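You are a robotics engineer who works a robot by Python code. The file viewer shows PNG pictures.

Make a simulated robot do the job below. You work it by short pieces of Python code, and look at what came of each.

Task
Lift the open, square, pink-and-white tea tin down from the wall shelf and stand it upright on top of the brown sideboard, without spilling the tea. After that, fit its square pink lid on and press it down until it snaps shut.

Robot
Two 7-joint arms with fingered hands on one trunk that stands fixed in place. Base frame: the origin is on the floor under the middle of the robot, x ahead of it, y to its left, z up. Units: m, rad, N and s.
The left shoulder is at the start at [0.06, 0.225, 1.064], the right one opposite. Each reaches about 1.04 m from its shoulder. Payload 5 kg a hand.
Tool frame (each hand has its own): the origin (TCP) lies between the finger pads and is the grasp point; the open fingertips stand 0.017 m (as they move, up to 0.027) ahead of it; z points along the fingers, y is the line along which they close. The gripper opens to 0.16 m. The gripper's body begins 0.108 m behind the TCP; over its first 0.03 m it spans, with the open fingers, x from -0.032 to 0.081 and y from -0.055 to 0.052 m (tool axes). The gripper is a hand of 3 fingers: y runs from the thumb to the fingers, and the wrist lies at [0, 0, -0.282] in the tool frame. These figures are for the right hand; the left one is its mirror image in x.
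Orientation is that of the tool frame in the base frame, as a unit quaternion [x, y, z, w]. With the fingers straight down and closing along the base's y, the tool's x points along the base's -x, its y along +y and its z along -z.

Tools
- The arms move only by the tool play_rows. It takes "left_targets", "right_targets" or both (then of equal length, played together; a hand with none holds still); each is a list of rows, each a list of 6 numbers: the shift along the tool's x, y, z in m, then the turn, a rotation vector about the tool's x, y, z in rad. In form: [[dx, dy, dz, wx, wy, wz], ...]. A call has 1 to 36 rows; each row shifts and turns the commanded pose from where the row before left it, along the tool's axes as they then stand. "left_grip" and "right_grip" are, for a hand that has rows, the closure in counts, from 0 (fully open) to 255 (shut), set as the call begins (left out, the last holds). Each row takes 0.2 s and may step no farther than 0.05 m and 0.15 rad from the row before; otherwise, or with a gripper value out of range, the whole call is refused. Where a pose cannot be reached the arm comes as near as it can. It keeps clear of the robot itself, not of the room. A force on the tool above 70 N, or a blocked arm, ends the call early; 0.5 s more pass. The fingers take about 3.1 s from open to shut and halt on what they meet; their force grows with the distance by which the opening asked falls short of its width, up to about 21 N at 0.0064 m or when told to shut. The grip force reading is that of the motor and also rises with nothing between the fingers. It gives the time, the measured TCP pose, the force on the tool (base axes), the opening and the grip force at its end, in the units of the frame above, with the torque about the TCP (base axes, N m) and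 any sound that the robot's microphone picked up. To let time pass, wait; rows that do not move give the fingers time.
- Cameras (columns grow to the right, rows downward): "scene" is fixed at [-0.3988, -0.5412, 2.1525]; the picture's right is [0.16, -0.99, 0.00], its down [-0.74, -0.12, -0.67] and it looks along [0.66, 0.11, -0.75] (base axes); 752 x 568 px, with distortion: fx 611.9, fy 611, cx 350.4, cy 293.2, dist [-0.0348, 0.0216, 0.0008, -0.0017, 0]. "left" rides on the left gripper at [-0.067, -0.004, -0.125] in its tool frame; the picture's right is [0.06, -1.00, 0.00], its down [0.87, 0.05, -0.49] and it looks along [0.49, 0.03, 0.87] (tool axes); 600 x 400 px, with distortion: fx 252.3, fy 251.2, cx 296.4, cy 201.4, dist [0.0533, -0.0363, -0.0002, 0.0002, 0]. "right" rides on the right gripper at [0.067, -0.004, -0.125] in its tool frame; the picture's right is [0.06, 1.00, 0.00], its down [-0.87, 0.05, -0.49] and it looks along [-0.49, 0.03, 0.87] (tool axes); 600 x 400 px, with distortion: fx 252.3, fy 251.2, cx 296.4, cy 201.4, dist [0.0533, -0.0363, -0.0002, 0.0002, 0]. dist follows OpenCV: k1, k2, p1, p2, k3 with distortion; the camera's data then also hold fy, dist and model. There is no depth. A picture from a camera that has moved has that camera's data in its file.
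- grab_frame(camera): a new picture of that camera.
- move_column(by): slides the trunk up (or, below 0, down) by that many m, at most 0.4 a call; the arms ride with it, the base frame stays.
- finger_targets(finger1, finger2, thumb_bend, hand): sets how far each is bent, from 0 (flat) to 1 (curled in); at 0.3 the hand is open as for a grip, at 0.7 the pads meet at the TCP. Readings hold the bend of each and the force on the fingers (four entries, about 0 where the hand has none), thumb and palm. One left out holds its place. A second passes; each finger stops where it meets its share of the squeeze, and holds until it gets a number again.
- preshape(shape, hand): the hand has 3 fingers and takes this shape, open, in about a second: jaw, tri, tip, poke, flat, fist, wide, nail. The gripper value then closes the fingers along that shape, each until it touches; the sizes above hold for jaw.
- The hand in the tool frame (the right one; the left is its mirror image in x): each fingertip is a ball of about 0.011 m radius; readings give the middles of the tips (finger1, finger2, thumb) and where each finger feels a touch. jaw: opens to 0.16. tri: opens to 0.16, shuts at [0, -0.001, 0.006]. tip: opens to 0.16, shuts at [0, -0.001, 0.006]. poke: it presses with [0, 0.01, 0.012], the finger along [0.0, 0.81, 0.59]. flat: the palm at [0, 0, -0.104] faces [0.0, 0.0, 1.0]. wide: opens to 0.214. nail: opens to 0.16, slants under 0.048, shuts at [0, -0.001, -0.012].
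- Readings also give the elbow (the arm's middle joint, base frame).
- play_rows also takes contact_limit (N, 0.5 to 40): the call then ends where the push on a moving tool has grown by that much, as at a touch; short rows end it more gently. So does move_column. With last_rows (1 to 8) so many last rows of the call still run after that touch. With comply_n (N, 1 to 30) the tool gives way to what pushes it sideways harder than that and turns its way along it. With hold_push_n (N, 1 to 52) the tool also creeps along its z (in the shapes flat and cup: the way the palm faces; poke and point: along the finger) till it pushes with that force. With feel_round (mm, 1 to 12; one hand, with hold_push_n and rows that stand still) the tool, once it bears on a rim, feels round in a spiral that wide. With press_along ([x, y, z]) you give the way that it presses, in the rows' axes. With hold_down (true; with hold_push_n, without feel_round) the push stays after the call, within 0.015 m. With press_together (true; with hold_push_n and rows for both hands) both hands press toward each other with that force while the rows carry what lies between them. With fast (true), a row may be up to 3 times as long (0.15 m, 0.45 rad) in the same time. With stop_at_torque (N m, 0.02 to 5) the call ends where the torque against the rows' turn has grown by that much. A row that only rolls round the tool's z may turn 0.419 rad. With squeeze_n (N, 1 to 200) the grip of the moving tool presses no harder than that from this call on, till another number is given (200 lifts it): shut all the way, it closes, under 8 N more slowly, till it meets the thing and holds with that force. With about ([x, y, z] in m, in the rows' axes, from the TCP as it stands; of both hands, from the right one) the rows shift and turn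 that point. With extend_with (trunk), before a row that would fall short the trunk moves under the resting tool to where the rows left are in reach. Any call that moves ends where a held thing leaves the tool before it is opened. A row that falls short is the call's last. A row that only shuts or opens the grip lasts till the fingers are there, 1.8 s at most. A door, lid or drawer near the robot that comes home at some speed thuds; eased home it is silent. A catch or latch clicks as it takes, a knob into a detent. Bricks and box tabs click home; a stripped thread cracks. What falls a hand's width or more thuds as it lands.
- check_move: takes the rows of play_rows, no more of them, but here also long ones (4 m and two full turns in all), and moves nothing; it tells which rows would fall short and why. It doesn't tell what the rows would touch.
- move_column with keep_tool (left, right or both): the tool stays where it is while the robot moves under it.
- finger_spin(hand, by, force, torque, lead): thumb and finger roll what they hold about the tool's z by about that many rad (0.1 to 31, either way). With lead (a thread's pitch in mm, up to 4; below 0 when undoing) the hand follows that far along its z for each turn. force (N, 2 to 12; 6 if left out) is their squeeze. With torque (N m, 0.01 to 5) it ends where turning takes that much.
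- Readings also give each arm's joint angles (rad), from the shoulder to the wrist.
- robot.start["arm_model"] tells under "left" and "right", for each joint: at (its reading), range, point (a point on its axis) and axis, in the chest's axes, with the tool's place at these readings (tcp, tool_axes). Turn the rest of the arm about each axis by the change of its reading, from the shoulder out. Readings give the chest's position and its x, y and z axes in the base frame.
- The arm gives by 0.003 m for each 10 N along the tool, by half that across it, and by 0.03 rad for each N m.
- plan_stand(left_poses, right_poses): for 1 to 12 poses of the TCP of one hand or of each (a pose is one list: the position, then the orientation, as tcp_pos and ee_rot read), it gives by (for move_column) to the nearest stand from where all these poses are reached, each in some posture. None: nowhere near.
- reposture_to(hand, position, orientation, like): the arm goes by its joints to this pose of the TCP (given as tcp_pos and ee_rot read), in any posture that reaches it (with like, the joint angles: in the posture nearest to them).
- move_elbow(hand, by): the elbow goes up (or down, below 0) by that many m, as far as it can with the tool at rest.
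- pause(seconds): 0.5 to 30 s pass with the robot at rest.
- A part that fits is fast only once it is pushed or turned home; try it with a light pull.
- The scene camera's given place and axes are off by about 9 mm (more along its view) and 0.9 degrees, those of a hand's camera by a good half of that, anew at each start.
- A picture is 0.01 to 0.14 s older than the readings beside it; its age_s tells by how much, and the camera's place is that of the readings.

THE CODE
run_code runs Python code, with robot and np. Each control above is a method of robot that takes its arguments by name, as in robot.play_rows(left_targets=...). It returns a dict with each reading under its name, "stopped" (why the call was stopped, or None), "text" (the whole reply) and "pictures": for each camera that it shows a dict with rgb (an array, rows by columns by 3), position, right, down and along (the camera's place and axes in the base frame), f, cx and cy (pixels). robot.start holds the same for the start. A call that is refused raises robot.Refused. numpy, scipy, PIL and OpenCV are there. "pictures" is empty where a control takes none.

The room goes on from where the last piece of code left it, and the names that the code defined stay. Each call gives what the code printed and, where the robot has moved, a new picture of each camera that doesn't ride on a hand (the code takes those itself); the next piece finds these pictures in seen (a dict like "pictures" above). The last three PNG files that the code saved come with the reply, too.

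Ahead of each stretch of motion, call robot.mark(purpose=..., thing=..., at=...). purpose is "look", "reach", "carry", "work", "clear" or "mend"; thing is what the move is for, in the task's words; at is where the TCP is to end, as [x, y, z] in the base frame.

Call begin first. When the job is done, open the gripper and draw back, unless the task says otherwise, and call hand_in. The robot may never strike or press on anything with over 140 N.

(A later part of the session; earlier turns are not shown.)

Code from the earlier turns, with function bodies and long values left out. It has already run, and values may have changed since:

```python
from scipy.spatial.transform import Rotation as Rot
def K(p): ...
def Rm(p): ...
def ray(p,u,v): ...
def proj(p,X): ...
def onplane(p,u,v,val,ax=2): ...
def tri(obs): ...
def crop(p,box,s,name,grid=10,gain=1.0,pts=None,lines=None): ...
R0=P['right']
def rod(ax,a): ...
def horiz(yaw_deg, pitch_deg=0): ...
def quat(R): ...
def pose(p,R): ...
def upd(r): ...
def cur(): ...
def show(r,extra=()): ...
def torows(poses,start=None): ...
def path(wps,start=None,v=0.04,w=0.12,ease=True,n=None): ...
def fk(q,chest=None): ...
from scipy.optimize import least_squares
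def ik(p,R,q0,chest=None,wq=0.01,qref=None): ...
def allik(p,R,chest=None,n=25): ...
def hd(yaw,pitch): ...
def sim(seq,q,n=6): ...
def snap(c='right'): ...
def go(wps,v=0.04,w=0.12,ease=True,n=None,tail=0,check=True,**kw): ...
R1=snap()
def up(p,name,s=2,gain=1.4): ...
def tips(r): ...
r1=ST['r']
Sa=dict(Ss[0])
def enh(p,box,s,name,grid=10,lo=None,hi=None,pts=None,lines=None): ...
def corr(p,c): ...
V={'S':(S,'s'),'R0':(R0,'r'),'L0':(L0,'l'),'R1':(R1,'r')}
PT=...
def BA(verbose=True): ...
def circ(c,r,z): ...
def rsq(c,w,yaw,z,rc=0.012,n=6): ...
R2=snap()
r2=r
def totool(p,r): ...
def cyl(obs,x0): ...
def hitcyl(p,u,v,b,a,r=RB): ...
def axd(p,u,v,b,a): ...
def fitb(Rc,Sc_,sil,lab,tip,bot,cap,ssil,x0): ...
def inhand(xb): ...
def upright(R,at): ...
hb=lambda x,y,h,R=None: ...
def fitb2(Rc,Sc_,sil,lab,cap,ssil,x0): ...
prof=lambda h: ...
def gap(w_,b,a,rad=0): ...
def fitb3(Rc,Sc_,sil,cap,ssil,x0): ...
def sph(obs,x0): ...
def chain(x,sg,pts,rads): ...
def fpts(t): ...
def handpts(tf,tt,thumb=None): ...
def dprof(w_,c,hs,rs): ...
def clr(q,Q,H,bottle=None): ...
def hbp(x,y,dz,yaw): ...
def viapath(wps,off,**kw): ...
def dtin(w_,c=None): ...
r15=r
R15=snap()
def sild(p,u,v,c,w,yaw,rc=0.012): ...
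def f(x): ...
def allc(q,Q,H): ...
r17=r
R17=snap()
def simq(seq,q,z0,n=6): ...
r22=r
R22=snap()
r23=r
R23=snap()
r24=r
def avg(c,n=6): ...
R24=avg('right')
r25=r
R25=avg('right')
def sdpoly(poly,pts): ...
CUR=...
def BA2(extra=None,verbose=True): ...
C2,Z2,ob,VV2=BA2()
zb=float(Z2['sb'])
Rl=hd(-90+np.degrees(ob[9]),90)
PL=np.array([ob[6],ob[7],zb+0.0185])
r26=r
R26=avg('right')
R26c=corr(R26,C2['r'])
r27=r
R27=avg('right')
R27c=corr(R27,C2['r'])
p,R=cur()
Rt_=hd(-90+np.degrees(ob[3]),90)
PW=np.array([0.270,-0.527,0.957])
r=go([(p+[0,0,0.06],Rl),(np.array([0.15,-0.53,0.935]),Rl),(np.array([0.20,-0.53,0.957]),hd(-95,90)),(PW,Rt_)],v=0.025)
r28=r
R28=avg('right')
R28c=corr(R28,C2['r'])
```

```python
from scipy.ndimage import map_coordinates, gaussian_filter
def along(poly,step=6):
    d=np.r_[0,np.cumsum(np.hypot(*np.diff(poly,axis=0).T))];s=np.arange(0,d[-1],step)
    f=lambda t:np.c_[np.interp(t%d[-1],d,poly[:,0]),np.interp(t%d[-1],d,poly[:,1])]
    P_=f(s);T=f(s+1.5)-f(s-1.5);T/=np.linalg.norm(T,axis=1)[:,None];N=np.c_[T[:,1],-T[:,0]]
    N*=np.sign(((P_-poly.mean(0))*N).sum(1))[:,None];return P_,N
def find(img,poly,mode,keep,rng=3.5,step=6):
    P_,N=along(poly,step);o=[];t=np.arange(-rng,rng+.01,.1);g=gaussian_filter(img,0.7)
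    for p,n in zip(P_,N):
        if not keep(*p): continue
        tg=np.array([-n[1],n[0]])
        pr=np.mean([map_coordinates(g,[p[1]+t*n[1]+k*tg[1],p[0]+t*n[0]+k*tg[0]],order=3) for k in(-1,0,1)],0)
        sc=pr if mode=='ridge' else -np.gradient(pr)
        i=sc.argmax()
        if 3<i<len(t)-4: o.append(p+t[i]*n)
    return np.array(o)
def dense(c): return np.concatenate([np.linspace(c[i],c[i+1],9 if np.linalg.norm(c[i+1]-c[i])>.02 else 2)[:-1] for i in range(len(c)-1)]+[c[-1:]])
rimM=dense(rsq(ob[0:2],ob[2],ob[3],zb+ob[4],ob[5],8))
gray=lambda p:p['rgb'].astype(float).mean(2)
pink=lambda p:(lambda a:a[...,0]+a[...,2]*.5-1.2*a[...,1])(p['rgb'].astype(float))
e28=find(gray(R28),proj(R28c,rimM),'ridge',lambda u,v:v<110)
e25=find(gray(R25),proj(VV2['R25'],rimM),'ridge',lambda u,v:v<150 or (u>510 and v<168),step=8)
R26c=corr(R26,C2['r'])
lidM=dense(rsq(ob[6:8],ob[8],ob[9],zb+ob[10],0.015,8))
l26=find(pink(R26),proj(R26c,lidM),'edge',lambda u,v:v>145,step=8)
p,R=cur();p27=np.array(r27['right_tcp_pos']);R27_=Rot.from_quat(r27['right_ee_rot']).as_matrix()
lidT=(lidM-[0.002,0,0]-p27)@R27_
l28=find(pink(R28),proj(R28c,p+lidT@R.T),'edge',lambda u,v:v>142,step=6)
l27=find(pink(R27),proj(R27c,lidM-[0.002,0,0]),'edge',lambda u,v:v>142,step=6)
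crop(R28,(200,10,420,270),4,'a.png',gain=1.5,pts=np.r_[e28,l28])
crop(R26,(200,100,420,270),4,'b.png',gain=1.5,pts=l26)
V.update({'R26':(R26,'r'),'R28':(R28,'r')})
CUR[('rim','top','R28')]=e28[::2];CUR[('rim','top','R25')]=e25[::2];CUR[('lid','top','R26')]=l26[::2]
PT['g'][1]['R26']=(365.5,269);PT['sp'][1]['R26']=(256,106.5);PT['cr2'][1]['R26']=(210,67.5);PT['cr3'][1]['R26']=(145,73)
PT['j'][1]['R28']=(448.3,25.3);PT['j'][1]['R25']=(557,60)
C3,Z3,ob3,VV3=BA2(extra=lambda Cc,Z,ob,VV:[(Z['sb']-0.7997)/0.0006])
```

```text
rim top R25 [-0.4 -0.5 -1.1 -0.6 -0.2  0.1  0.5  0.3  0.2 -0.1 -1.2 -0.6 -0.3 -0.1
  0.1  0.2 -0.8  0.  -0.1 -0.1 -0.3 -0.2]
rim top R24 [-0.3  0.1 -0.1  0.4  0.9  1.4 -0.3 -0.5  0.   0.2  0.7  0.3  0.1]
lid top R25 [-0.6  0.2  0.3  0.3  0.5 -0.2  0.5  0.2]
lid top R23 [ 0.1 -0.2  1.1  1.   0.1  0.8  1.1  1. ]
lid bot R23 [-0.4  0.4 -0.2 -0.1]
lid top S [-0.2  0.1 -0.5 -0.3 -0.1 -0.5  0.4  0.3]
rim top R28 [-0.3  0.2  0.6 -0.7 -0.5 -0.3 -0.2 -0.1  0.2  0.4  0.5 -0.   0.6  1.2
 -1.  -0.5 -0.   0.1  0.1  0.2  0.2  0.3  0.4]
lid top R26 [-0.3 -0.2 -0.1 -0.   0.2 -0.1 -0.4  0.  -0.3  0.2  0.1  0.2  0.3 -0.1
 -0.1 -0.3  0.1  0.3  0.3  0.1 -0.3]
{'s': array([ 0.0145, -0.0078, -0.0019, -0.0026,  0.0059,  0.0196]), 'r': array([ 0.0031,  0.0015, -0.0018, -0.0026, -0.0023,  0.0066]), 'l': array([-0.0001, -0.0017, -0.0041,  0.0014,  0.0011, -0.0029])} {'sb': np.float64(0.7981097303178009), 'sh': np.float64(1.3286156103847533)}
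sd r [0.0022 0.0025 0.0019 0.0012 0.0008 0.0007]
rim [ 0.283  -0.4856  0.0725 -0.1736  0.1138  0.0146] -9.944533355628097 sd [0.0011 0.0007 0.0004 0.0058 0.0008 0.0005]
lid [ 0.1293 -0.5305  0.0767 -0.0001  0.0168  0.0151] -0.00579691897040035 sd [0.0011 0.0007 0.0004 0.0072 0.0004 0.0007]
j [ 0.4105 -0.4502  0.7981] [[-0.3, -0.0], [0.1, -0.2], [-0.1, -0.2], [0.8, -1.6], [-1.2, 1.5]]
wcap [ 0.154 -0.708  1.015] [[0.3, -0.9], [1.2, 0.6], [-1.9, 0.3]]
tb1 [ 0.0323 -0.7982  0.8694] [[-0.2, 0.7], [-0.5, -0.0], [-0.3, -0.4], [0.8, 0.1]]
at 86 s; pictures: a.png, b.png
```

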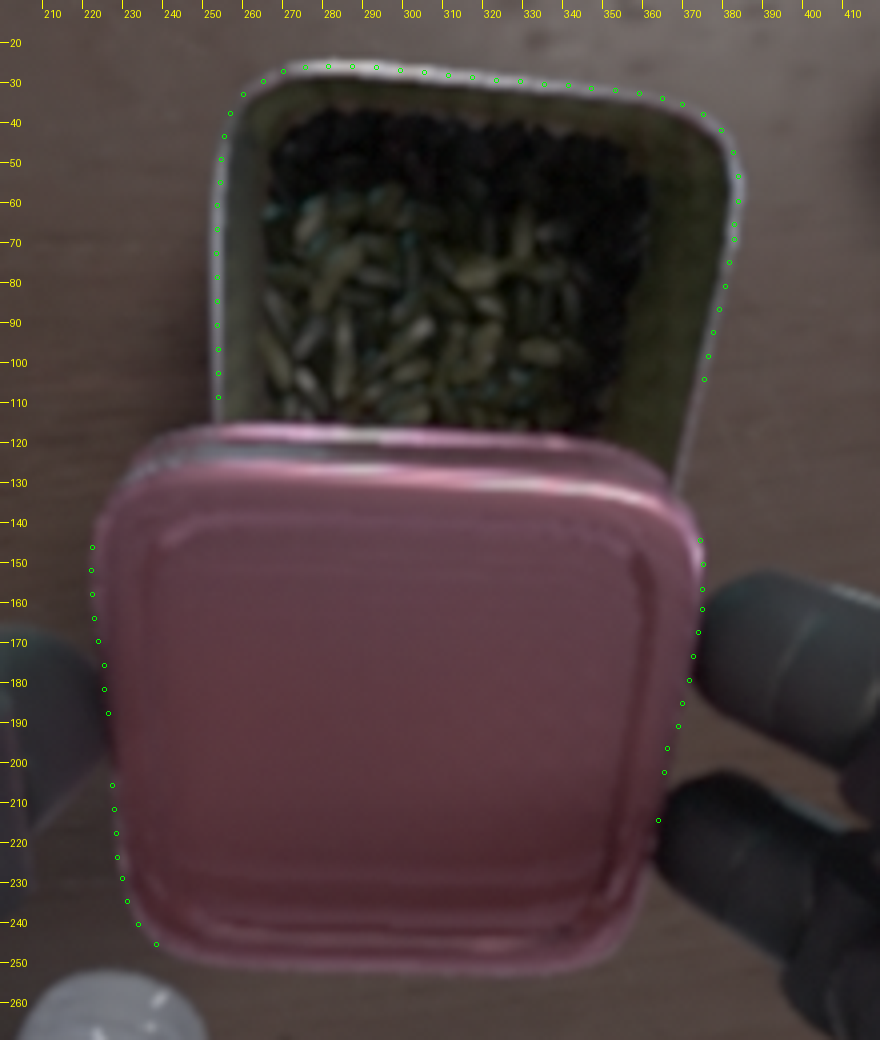

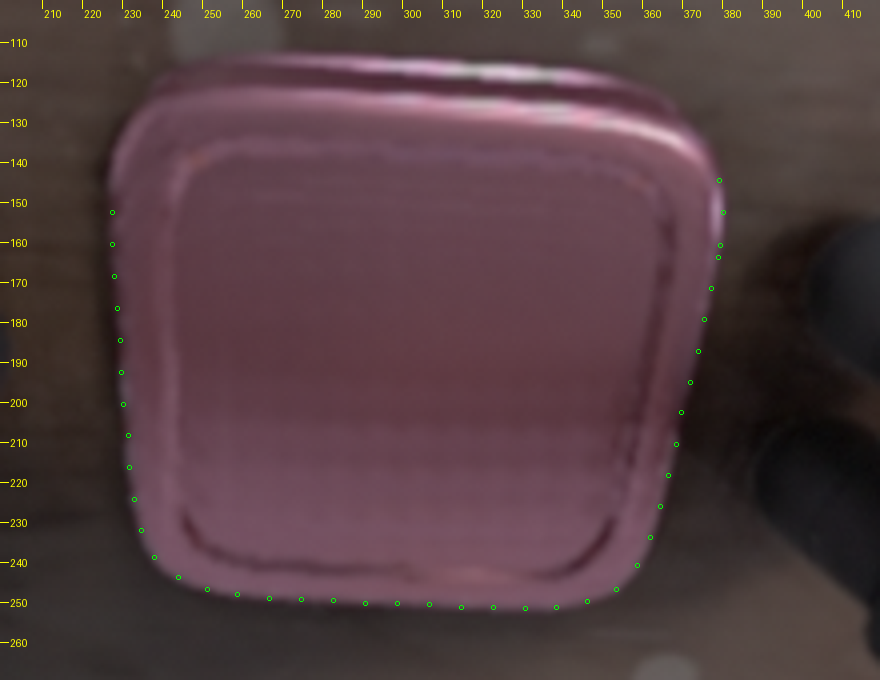

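```python
zb=float(Z3['sb']);LW,LH,LRC=ob3[8],ob3[10],ob3[11]
def lidfit(Rp,rr_,top,bot,prior):
    cam=totool(corr(Rp,C3['r']),rr_)
    def cur_(x,w,dz):
        c=dense(rsq([0,0],w,0,dz,LRC,8));return c@Rot.from_rotvec(x[3:6]).as_matrix().T+x[:3]
    def f(x): return np.r_[sdpoly(proj(cam,cur_(x,LW,0)),top)/.5,sdpoly(proj(cam,cur_(x,WB,LH)),bot)/.6,(x[2]-prior[2])/.0004,x[3]/.01,x[4]/.015]
    s=least_squares(f,prior,x_scale=.001);return s.x,s.fun
WB=LW+0.002
x26,e=lidfit(R26,r26,l26,np.array([(270,112.8),(310,114.8),(335,116.5)]),np.array([0,-.001,r26['right_tcp_pos'][2]-zb-LH,0,0,0]));print(x26,e[-6:].round(1),e.std())
top28=np.r_[l28,[(260,250.7),(280,251.5),(300,252.3),(330,253),(350,249),(358,238)]]
x28,e=lidfit(R28,r28,top28,np.array([(270,115),(310,116.8),(335,118)]),np.array([0,-.002,r27['right_tcp_pos'][2]-zb-LH,0,0,0]));print(x28,np.degrees(x28[3:]),e[-12:].round(1),e.std())
# rim from this very picture
R28c=corr(R28,C3['r'])
s=least_squares(lambda x:sdpoly(proj(R28c,dense(rsq(x[:2],ob3[2],x[2],zb+ob3[4],ob3[5],8))),e28),[.283,-.485,-.17],x_scale=.001);print('rim here',s.x,np.degrees(s.x[2]),s.fun.std())
rimc=(s.x[:2]*2+ob3[:2])/3;rimyaw=(s.x[2]*2+ob3[3])/3;zr=zb+ob3[4]
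RLid=hd(-90+np.degrees(rimyaw),90);RF=RLid@Rot.from_rotvec(x28[3:]*[.5,.5,1]).as_matrix().T
lb=x28[:3]+Rot.from_rotvec(x28[3:]).as_matrix()@np.array([0,0,LH])
PF=np.array([*rimc,zr])-RF@lb;print('TCP when skirt meets rim',PF,quat(RF))
```

```text
[ 0.0016 -0.0012  0.0037 -0.0022 -0.0091 -0.0016] [-0.  -0.7 -0.3  0.1 -0.2 -0.6] 0.6060612285112653
[-0.0023 -0.0011  0.004   0.0059 -0.0208 -0.0088] [ 0.3385 -1.1919 -0.5055] [ 0.2 -0.1 -0.4  0.4 -1.7  1.2 -0.4 -0.8 -0.8 -0.4  0.6 -1.4] 0.9322342955092271
rim here [ 0.2829 -0.4863 -0.1869] -10.70619006951481 0.41063649926319035
TCP when skirt meets rim [ 0.2845 -0.4838  0.9328] [ 0.7714  0.6364  0.0049 -0.0022]
at 86 s; pictures: none, as the robot has not moved
```

```python
for Rp,rr_ in [(R0,robot.start),(R1,r1),(R2,r2),(R15,r15),(R17,r17),(R22,r22),(R23,r23),(R24,r24),(R25,r25),(R26,r26),(R27,r27),(R28,r28)]:
    t=totool(Rp,rr_);print(t['position'],t['right'],t['along'])
```

```text
[ 0.067  -0.0043 -0.1248] [ 0.0611  0.9981 -0.0002] [-0.4899  0.0302  0.8713]
[ 0.0665 -0.003  -0.1242] [ 0.0635  0.998  -0.0003] [-0.4884  0.0315  0.872 ]
[ 0.0675 -0.0035 -0.1252] [0.0619 0.9981 0.0003] [-0.4897  0.0301  0.8713]
[ 0.0682 -0.0036 -0.1227] [ 0.0617  0.9981 -0.0002] [-0.4925  0.0306  0.8698]
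[ 0.0658 -0.0043 -0.1248] [0.0638 0.998  0.0003] [-0.4899  0.031   0.8712]
[ 0.0674 -0.0034 -0.1243] [ 0.0616  0.9981 -0.0001] [-0.4922  0.0304  0.87  ]
[ 0.0669 -0.0048 -0.124 ] [ 0.0612  0.9982 -0.0005] [-0.4894  0.0304  0.8716]
[ 0.0676 -0.0038 -0.1244] [0.0624 0.998  0.0016] [-0.4892  0.0292  0.8717]
[ 0.0673 -0.0031 -0.123 ] [ 0.0624  0.9981 -0.0015] [-0.4902  0.0318  0.871 ]
[ 0.0683 -0.0051 -0.1244] [ 0.0611  0.9981 -0.0007] [-0.4916  0.0307  0.8703]
[ 0.068  -0.0038 -0.1236] [ 0.0602  0.9981 -0.0001] [-0.49    0.0296  0.8712]
[ 0.0649 -0.0027 -0.1242] [0.0604 0.9982 0.0007] [-0.4888  0.029   0.872 ]
at 86 s; pictures: none, as the robot has not moved
```

```python
CAMT=dict(R28);CAMT['position']=np.array([0.0672,-0.0039,-0.1245]);CAMT['right']=np.array([0.0617,0.9981,0.]);CAMT['along']=np.array([-0.4901,0.0303,0.8711]);CAMT['down']=np.cross(CAMT['along'],CAMT['right'])
CT=corr(CAMT,C3['r'])
def toolpose(Rp):
    U,_,Vt=np.linalg.svd(Rm(Rp).T@Rm(CAMT));R=U@Vt;return np.array(Rp['position'])-R@CAMT['position'],R
def lidfit2(top,bot,prior,sig=(.0005,.006,.008)):
    def cur_(x,w,dz):
        c=dense(rsq([0,0],w,0,dz,LRC,8));return c@Rot.from_rotvec(x[3:6]).as_matrix().T+x[:3]
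    def f(x): return np.r_[sdpoly(proj(CT,cur_(x,LW,0)),top)/.5,sdpoly(proj(CT,cur_(x,WB,LH)),bot)/.6,(x[2]-prior[2])/sig[0],x[3]/sig[1],x[4]/sig[2]]
    s=least_squares(f,prior,x_scale=.001,loss='soft_l1');return s.x,s.fun
x26,e=lidfit2(l26,np.array([(270,112.8),(310,114.8),(335,116.5)]),np.array([0,-.001,0.004,0,0,0]));print(x26,e[-6:].round(1),e.std())
# far edge by brightness, the same way in both pictures
for nm,Rp in [('26',R26),('27',R27),('28',R28)]:
    g=gaussian_filter(Rp['rgb'].astype(float)[...,0],0.7)
    print(nm,[round(245+float(np.argmin(np.gradient(map_coordinates(g,[np.arange(245,258,.1),np.full(130,u)]))))*.1,1) for u in (270,300,325)],[round(108+float(np.argmax(np.gradient(map_coordinates(g,[np.arange(108,120,.1),np.full(120,u)]))))*.1,1) for u in (280,310,330)])
x28,e=lidfit2(top28,np.array([(270,115),(310,116.8),(335,118)]),np.array([0,-.002,0.004,0,0,0]));print(x28,np.degrees(x28[3:]),e[-12:].round(1),e.std())
pA,RA=toolpose(R28);print(pA,cur()[0])
lb=x28[:3]+Rot.from_rotvec(x28[3:]).as_matrix()@np.array([0,0,LH])
RF=RLid@Rot.from_rotvec(x28[3:]*[.5,.5,1]).as_matrix().T
PF=np.array([*s.x[:2],zr])-RF@lb;print('TCP when skirt meets rim',PF,quat(RF),'shift',PF-pA)
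```

```text
[ 0.0006 -0.0001  0.0037 -0.0009 -0.005  -0.0027] [-0.2 -0.8 -0.3 -0.6 -0.1 -0.6] 0.6187242861062834
26 [249.1, 250.4, 251.7] [113.4, 115.0, 116.2]
27 [251.8, 252.6, 253.3] [116.2, 117.2, 118.3]
28 [252.3, 252.9, 253.8] [116.2, 117.3, 118.2]
[-0.0003 -0.0021  0.0035  0.0025 -0.0166 -0.0108] [ 0.1453 -0.9512 -0.6203] [-0.1 -0.3 -0.5  0.3 -1.7  1.2 -0.4 -0.8 -0.8 -1.   0.4 -2.1] 1.0000487539710632
[ 0.2705 -0.5273  0.9569] [ 0.2698 -0.525   0.9573]
TCP when skirt meets rim [ 0.2851 -0.4863  0.9323] [ 0.772   0.6356  0.0036 -0.0022] shift [ 0.0146  0.0409 -0.0246]
at 86 s; pictures: none, as the robot has not moved
```

```python
top28=np.r_[l28,[(270,252.0),(300,252.7),(325,253.5)]]
x28,e=lidfit2(top28,np.array([(280,115.7),(310,116.8),(330,117.7)]),np.array([0,-.002,0.004,0,0,0]),sig=(.0005,.002,.002));print(x28,np.degrees(x28[3:]),e[-9:].round(1),e.std())
lb=x28[:3]+np.array([0,0,LH]);lyaw=x28[5]-0.002
rimyaw=np.radians(-10.5)
RF=hd(-90+np.degrees(rimyaw),90)@rod([0,0,1],-lyaw)
PF=np.array([*s.x[:2],zr])-RF@lb;print(PF,quat(RF))
ps=path([(PF+[0,0,0.02],RF),(PF+[0,0,0.008],RF)],start=(pA,RA),v=0.012)
r=robot.play_rows(right_targets=torows(ps,start=(pA,RA)));show(r)
r29=r;R29=avg('right');S29=avg('scene');R29c=corr(R29,C3['r']);print(toolpose(R29)[0])
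rimM=lambda dz=0,w=None:dense(rsq(s.x[:2],w or ob3[2],rimyaw,zr+dz,ob3[5],8))
crop(R29,(200,60,420,270),5,'a.png',gain=1.5,lines=[proj(R29c,rimM()),proj(R29c,rimM(-.0205,.0755)),proj(R29c,rimM(-.113,.0755))])
crop(R29,(200,60,420,270),5,'b.png',gain=1.5)
crop(S29,(340,390,420,475),10,'c.png',gain=1.6)
```

```text
[-0.0007 -0.0021  0.0034  0.0004 -0.0014 -0.011 ] [ 0.0239 -0.0784 -0.6298] [-2.1 -1.3 -1.  -1.1 -1.8 -1.9 -1.1  0.2 -0.7] 1.1565823052492827
[ 0.2852 -0.486   0.9322] [ 0.773   0.6344 -0.      0.    ]
stopped None
t 87.7
right_tcp_pos [0.2844, -0.4832, 0.9398]
right_ee_rot [0.774, 0.633, 0.003, 0.001]
right_wrist_force [-0.6, -0.6, 0.3]
right_moment [-0.01, 0.0, -0.01]
right_gripper_width 0.0757
right_grip_force 15.8
right_finger forces [7.9, 7.6, 0.0, 0.0, 15.6, 0.0]
right_joint angles [-0.161, -0.401, -0.438, 1.969, -1.044, 1.749, -0.555]
right_elbow [-0.0577, -0.3917, 1.2281]
chest position [-0.0002, 0.0009, 0.88]
  + right_touch [[0.0153, 0.0387, 0.006], [-0.0146, 0.0399, 0.0056], [0.0001, -0.0422, 0.0046]]
  + right joints allow a turn about the tool's z of [3.84, -2.618]
[ 0.2843 -0.4854  0.9382]
at 88 s; pictures: scene, a.png, b.png, c.png
```

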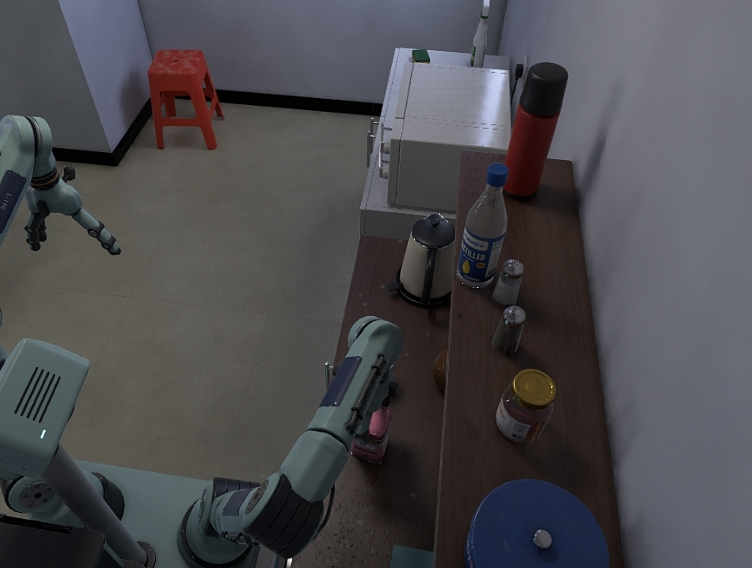

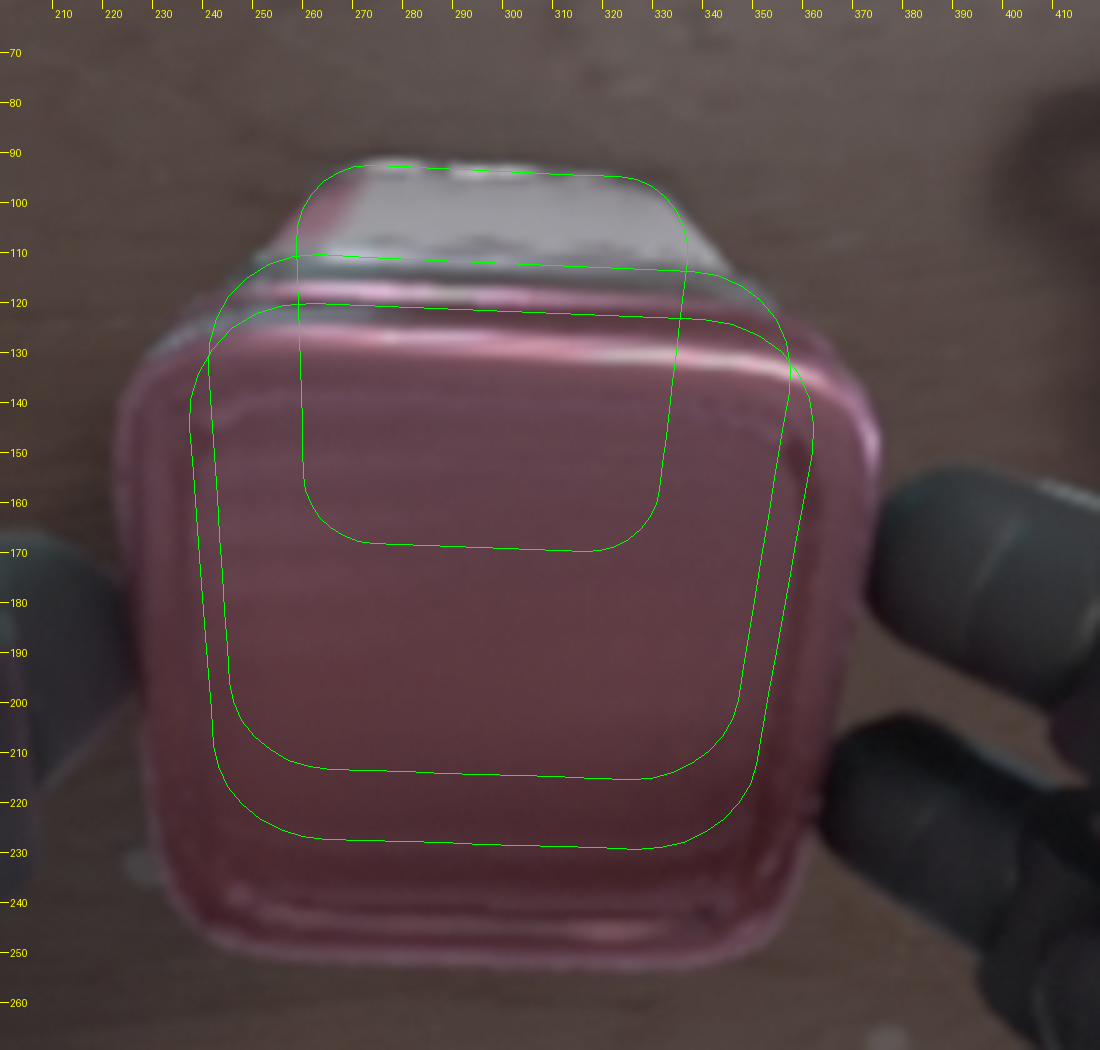

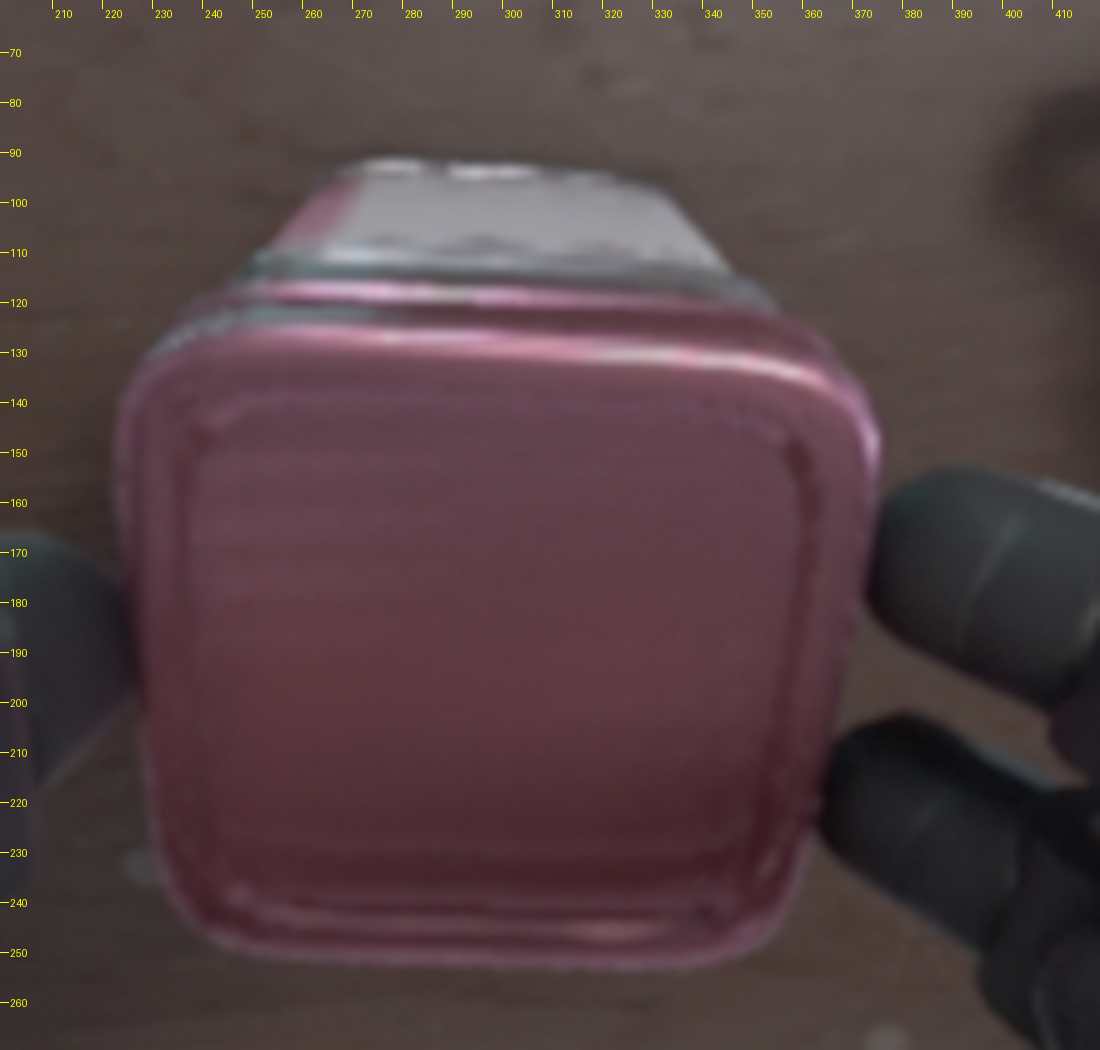

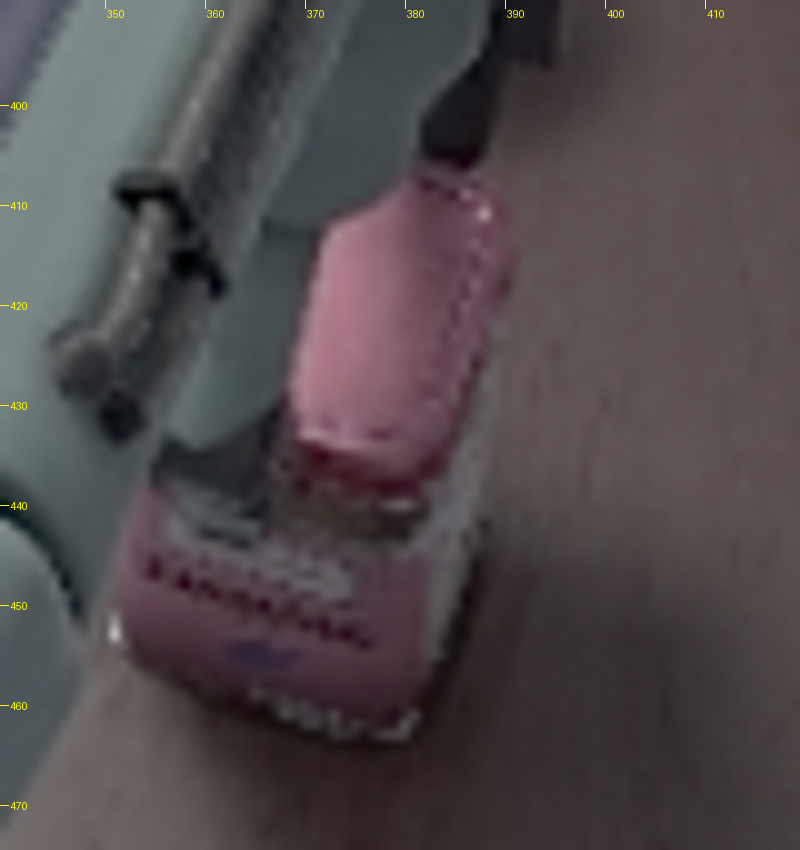

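```python
pB,RB_=toolpose(R29)
ps=[(np.array([PF[0],PF[1],pB[2]-0.002]),RB_)]+[(np.array([PF[0],PF[1],pB[2]-0.002-0.002*i]),RB_) for i in range(1,11)]
# keep the descent truly vertical, orientation as it is
robot.mark(purpose='work',thing='pink lid',at=[0.285,-0.486,0.917])
r=robot.play_rows(right_targets=torows(ps,start=(pB,RB_)),contact_limit=6);show(r,['right_fingertips']);print([l for l in r['text'].split('\n') if 'sound' in l or 'heard' in l])
r30=r;R30=avg('right');S30=avg('scene');R30c=corr(R30,C3['r']);print(toolpose(R30)[0])
crop(R30,(200,60,420,270),5,'a.png',gain=1.5,lines=[proj(R30c,rimM(-.0205,.0755)),proj(R30c,rimM(-.113,.0755))])
crop(S30,(340,390,420,475),10,'c.png',gain=1.6)
```

```text
stopped None
t 90.2
right_tcp_pos [0.2868, -0.4874, 0.9188]
right_ee_rot [0.775, 0.632, 0.004, 0.001]
right_wrist_force [0.5, -0.2, 0.3]
right_moment [0.0, -0.01, 0.01]
right_gripper_width 0.0757
right_grip_force 16.0
right_finger forces [8.0, 7.8, 0.1, 0.0, 15.7, 0.0]
right_joint angles [-0.162, -0.393, -0.471, 2.014, -1.018, 1.669, -0.522]
right_elbow [-0.059, -0.3908, 1.2278]
chest position [-0.0003, 0.0009, 0.88]
right_fingertips [[0.0155, 0.0478, 0.0059], [-0.0148, 0.048, 0.0062], [-0.0008, -0.0515, 0.005]]
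  + right_touch [[0.0154, 0.0392, 0.0066], [-0.0154, 0.0402, 0.0055], [0.0005, -0.0428, 0.005]]
  + right joints allow a turn about the tool's z of [3.665, -2.618]
[]
[ 0.2856 -0.4861  0.9185]
at 90 s; pictures: scene, a.png, c.png
```

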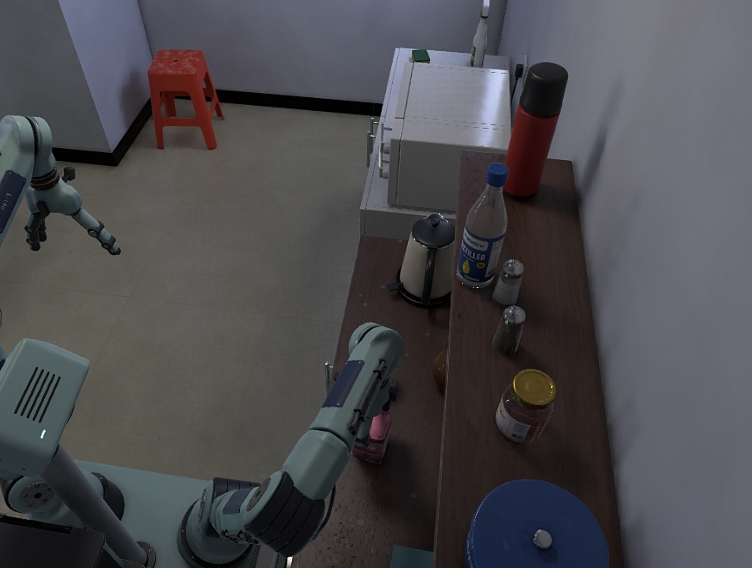

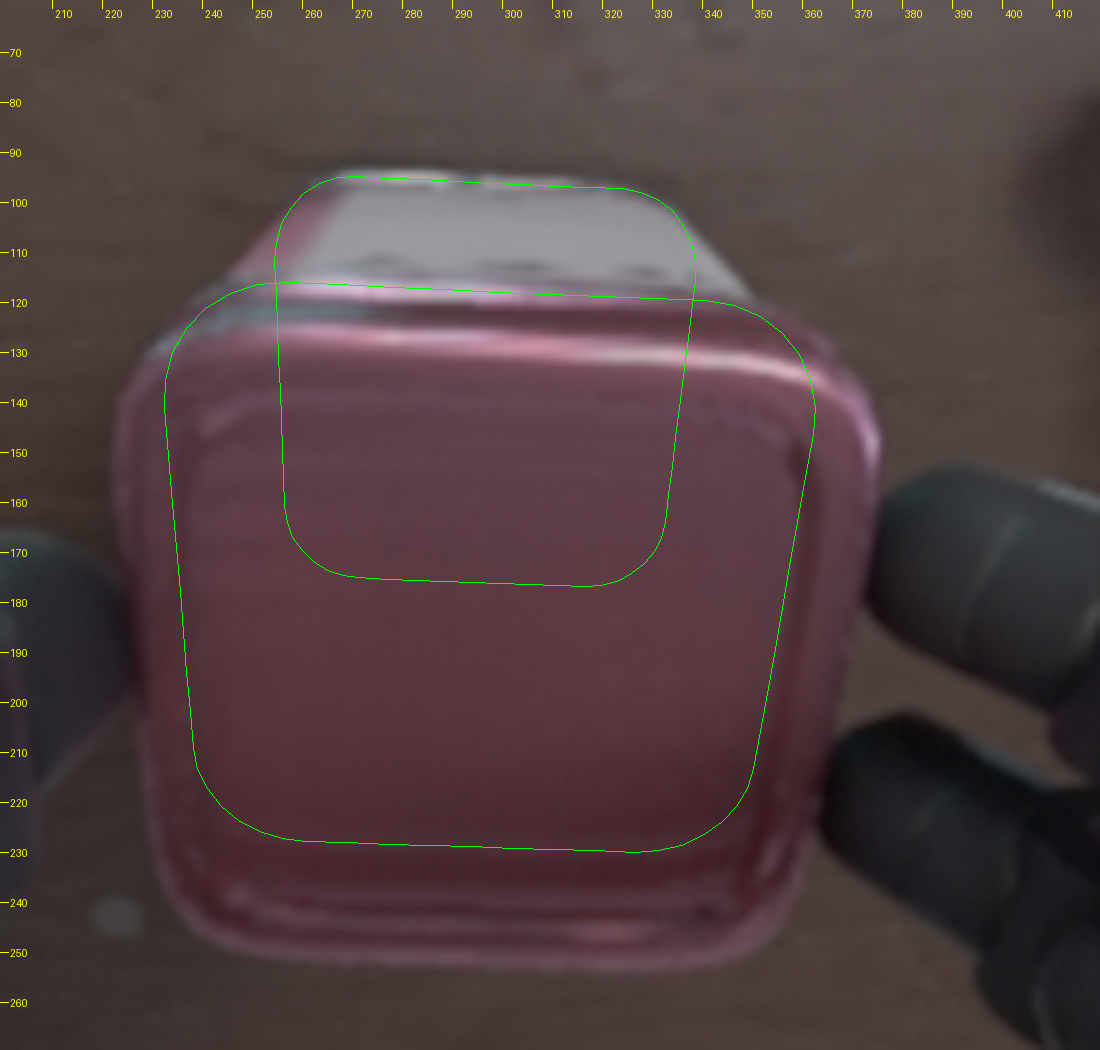

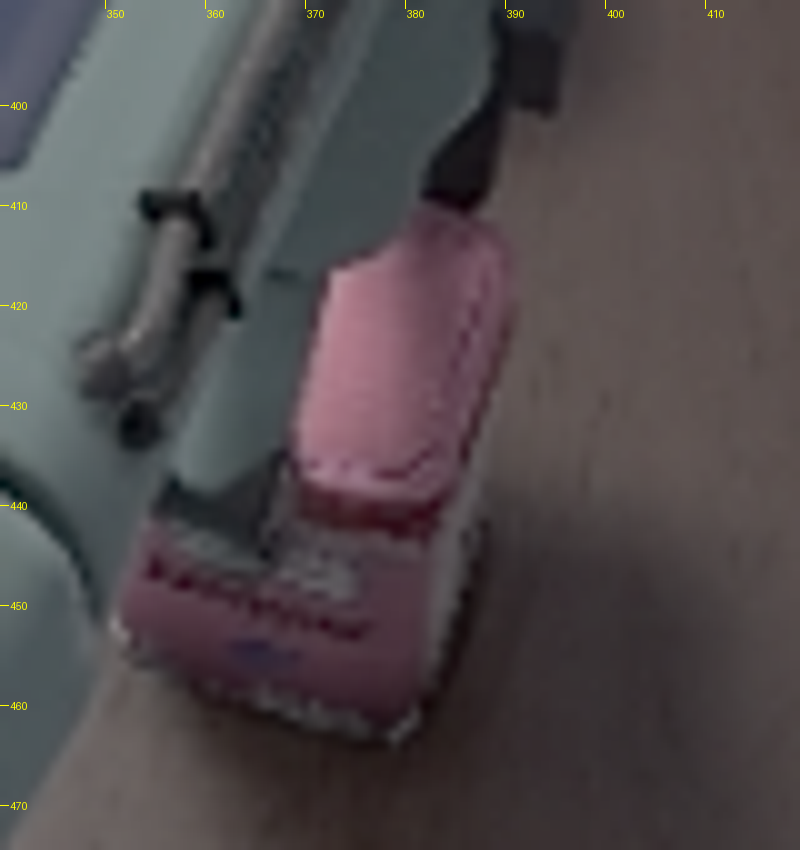

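```python
r=robot.play_rows(right_targets=[[0,0,0.001,0,0,0]]*8,contact_limit=12);show(r,['right_fingertips']);print(r['text'][-500:])
r31=r;R31=avg('right');S31=avg('scene');R31c=corr(R31,C3['r']);print(toolpose(R31)[0])
crop(R31,(200,60,420,270),5,'a.png',gain=1.5)
crop(S31,(340,390,420,475),10,'c.png',gain=1.6)
```

```text
stopped stopped in row 8 (right hand): the force on the tool changed by as much as was asked; the commanded pose now lies on the row's line, as far along as the tool got
t 92.5
right_tcp_pos [0.2866, -0.4847, 0.9165]
right_ee_rot [0.775, 0.632, 0.002, 0.0]
right_wrist_force [-1.2, 0.7, 3.0]
right_moment [0.02, 0.05, 0.0]
right_gripper_width 0.0756
right_grip_force 15.8
right_finger forces [8.6, 8.1, 0.0, 0.0, 17.3, 0.0]
right_joint angles [-0.161, -0.391, -0.471, 2.019, -1.014, 1.662, -0.517]
right_elbow [-0.059, -0.3908, 1.2278]
chest position [-0.0003, 0.001, 0.8799]
right_fingertips [[0.0155, 0.0478, 0.0059], [-0.0148, 0.0468, 0.006], [-0.0008, -0.0515, 0.005]]
  + right_touch [[0.0146, 0.0391, 0.0061], [-0.0147, 0.0389, 0.006], [0.0001, -0.0417, 0.0049]]
  + right joints allow a turn about the tool's z of [3.665, -2.618]
  + heard snap
  + stopped in row 8 (right hand) the force on the tool changed by as much as was asked; the commanded pose now lies on the row's line, as far along as the tool got
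s: [-0.161, -0.391, -0.471, 2.019, -1.014, 1.662, -0.517]
right_elbow: [-0.059, -0.3908, 1.2278]
right joints allow a turn about the tool's z of: [3.665, -2.618]
trunk travel left (down, up): [-0.267, 0.323]
chest position: [-0.0003, 0.001, 0.8799]
chest axes: [[1.0, 0.0001, 0.0], [-0.0001, 1.0, -0.0001], [0.0, 0.0001, 1.0]]
heard: snap
stopped in row 8 (right hand): the force on the tool changed by as much as was asked; the commanded pose now lies on the row's line, as far along as the tool got
[ 0.2869 -0.4869  0.915 ]
at 93 s; pictures: scene, a.png, c.png
```

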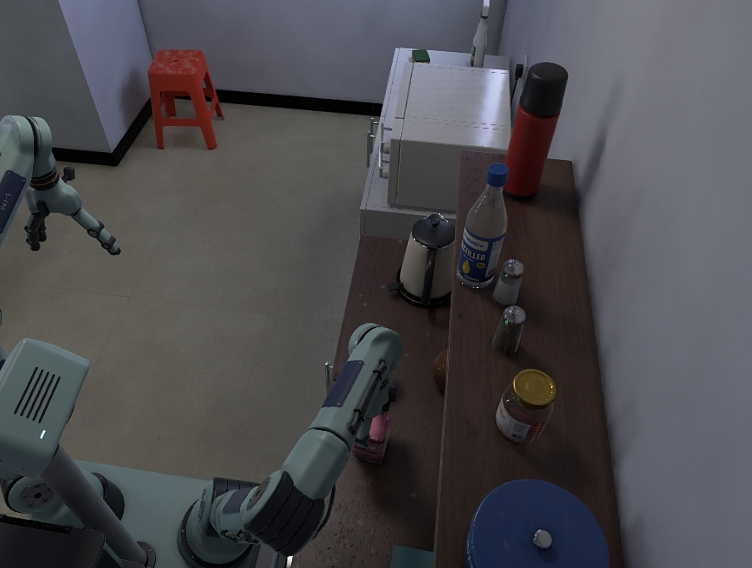

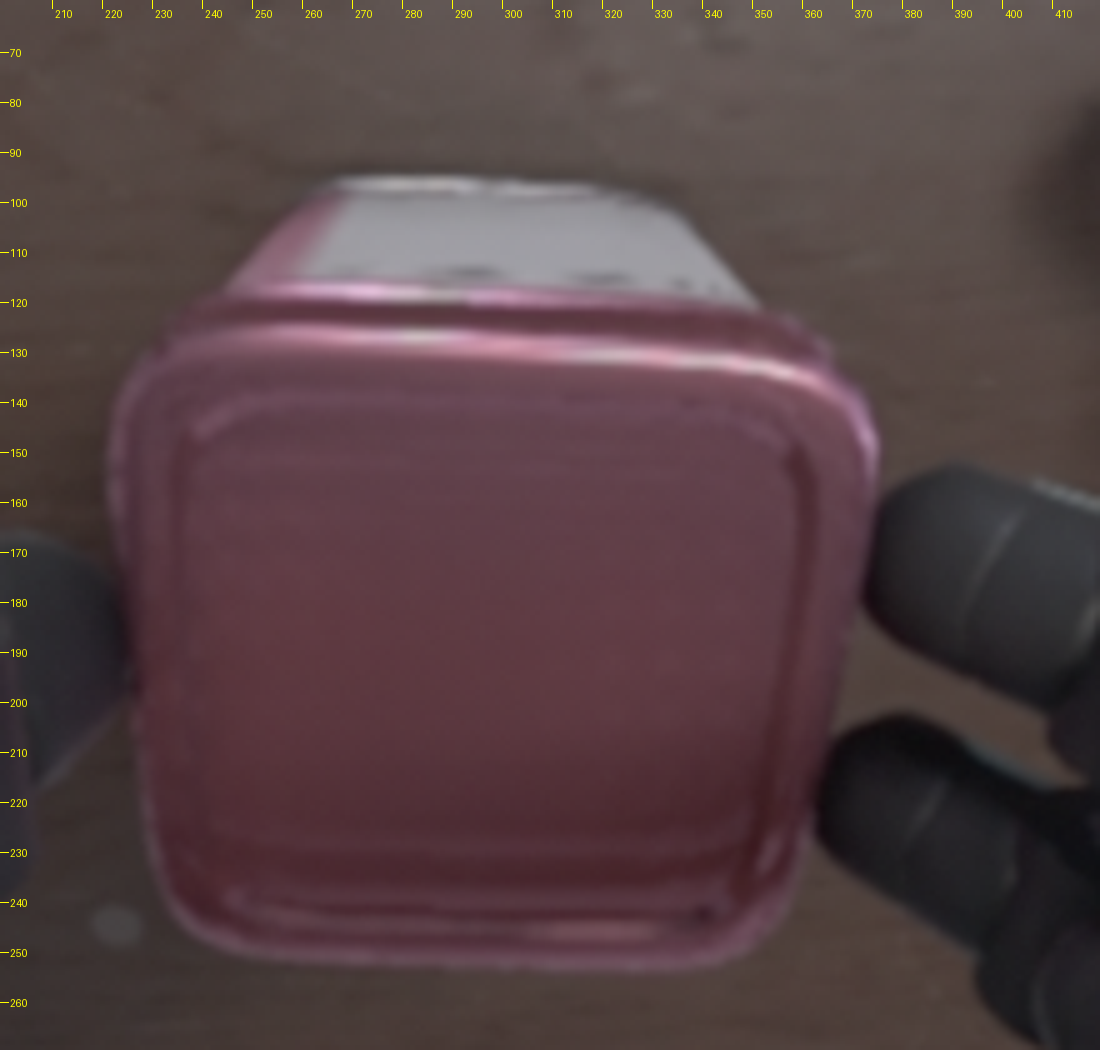

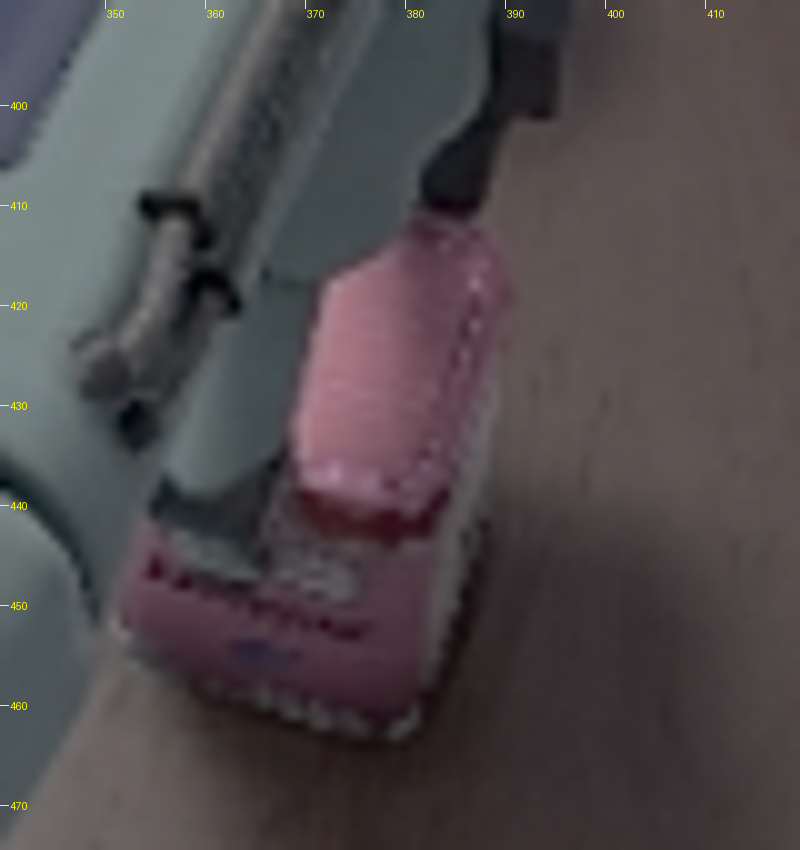

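```python
r=robot.play_rows(right_targets=[[0,0,-0.0015,0,0,0]]*2+[[0.]*6]*3);upd(r);print(r['stopped'],r['right_tcp_pos'],r['right_mean force'],r.get('heard'))
R32=snap()
r=robot.play_rows(right_targets=[[0,0,0.0013,0,0,0]]*2+[[0.]*6]*2);upd(r);print(r['stopped'],r['right_tcp_pos'],r['right_mean force'],r.get('heard'))
crop(R32,(200,60,420,270),4,'a.png',gain=1.5)
```

```text
None [0.2858, -0.4849, 0.9167] [0.07, 0.22, -1.78] None
None [0.2854, -0.4846, 0.9162] [1.66, -0.82, 2.69] None
at 95 s; pictures: scene, a.png
```

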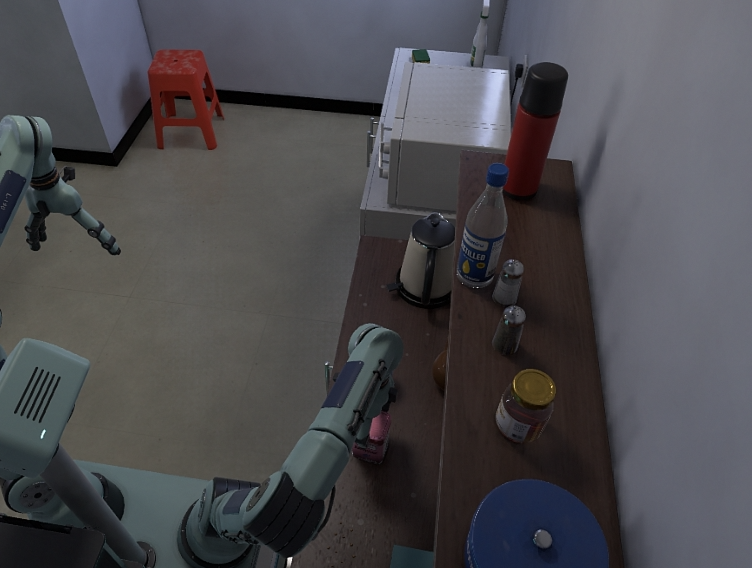

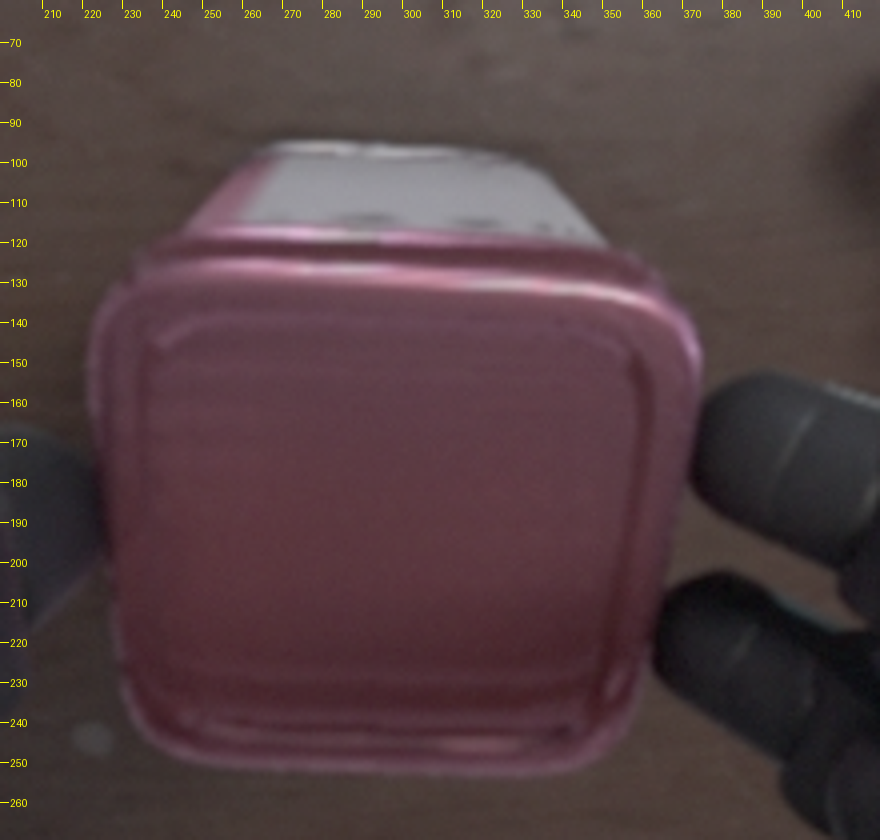

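```python
p,R=cur()
robot.mark(purpose='clear',thing='pink lid',at=(p+[0,0,0.12]).tolist())
r=robot.play_rows(right_targets=[[0.]*6]*3,right_grip=80,squeeze_n=200);upd(r);print(r['right_gripper_width'],r['right_fingertips'],r['right_finger forces'])
if r['right_gripper_width']>0.088:
    r=robot.move_column(by=0.12);show(r,['right_fingertips'])
R33=avg('right');S33=avg('scene')
crop(R33,(180,0,440,220),4,'a.png',gain=1.5)
crop(S33,(445,150,535,300),8,'b.png',gain=1.6)
crop(Sa,(485,120,565,270),8,'c.png',gain=1.6)
```

```text
0.1064 [[0.0147, 0.0648, 0.0062], [-0.0152, 0.0652, 0.006], [-0.0002, -0.0673, 0.0053]] [0.0, 0.0, 0.1, 0.0, 0.0, 0.1]
stopped None
t 98.7
right_tcp_pos [0.2853, -0.485, 1.0341]
right_ee_rot [0.774, 0.633, 0.003, 0.001]
right_wrist_force [-0.1, 0.0, 1.4]
right_moment [-0.04, 0.01, 0.02]
right_gripper_width 0.1064
right_grip_force 0.1
right_finger forces [0.0, 0.0, 0.0, 0.0, 0.0, 0.0]
right_joint angles [-0.159, -0.393, -0.473, 2.026, -1.012, 1.651, -0.513]
right_elbow [-0.0586, -0.3909, 1.346]
chest position [-0.0002, -0.0004, 0.9992]
right_fingertips [[0.0147, 0.0648, 0.0062], [-0.0152, 0.0652, 0.006], [-0.0002, -0.0673, 0.0053]]
at 99 s; pictures: scene, a.png, b.png, c.png
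```

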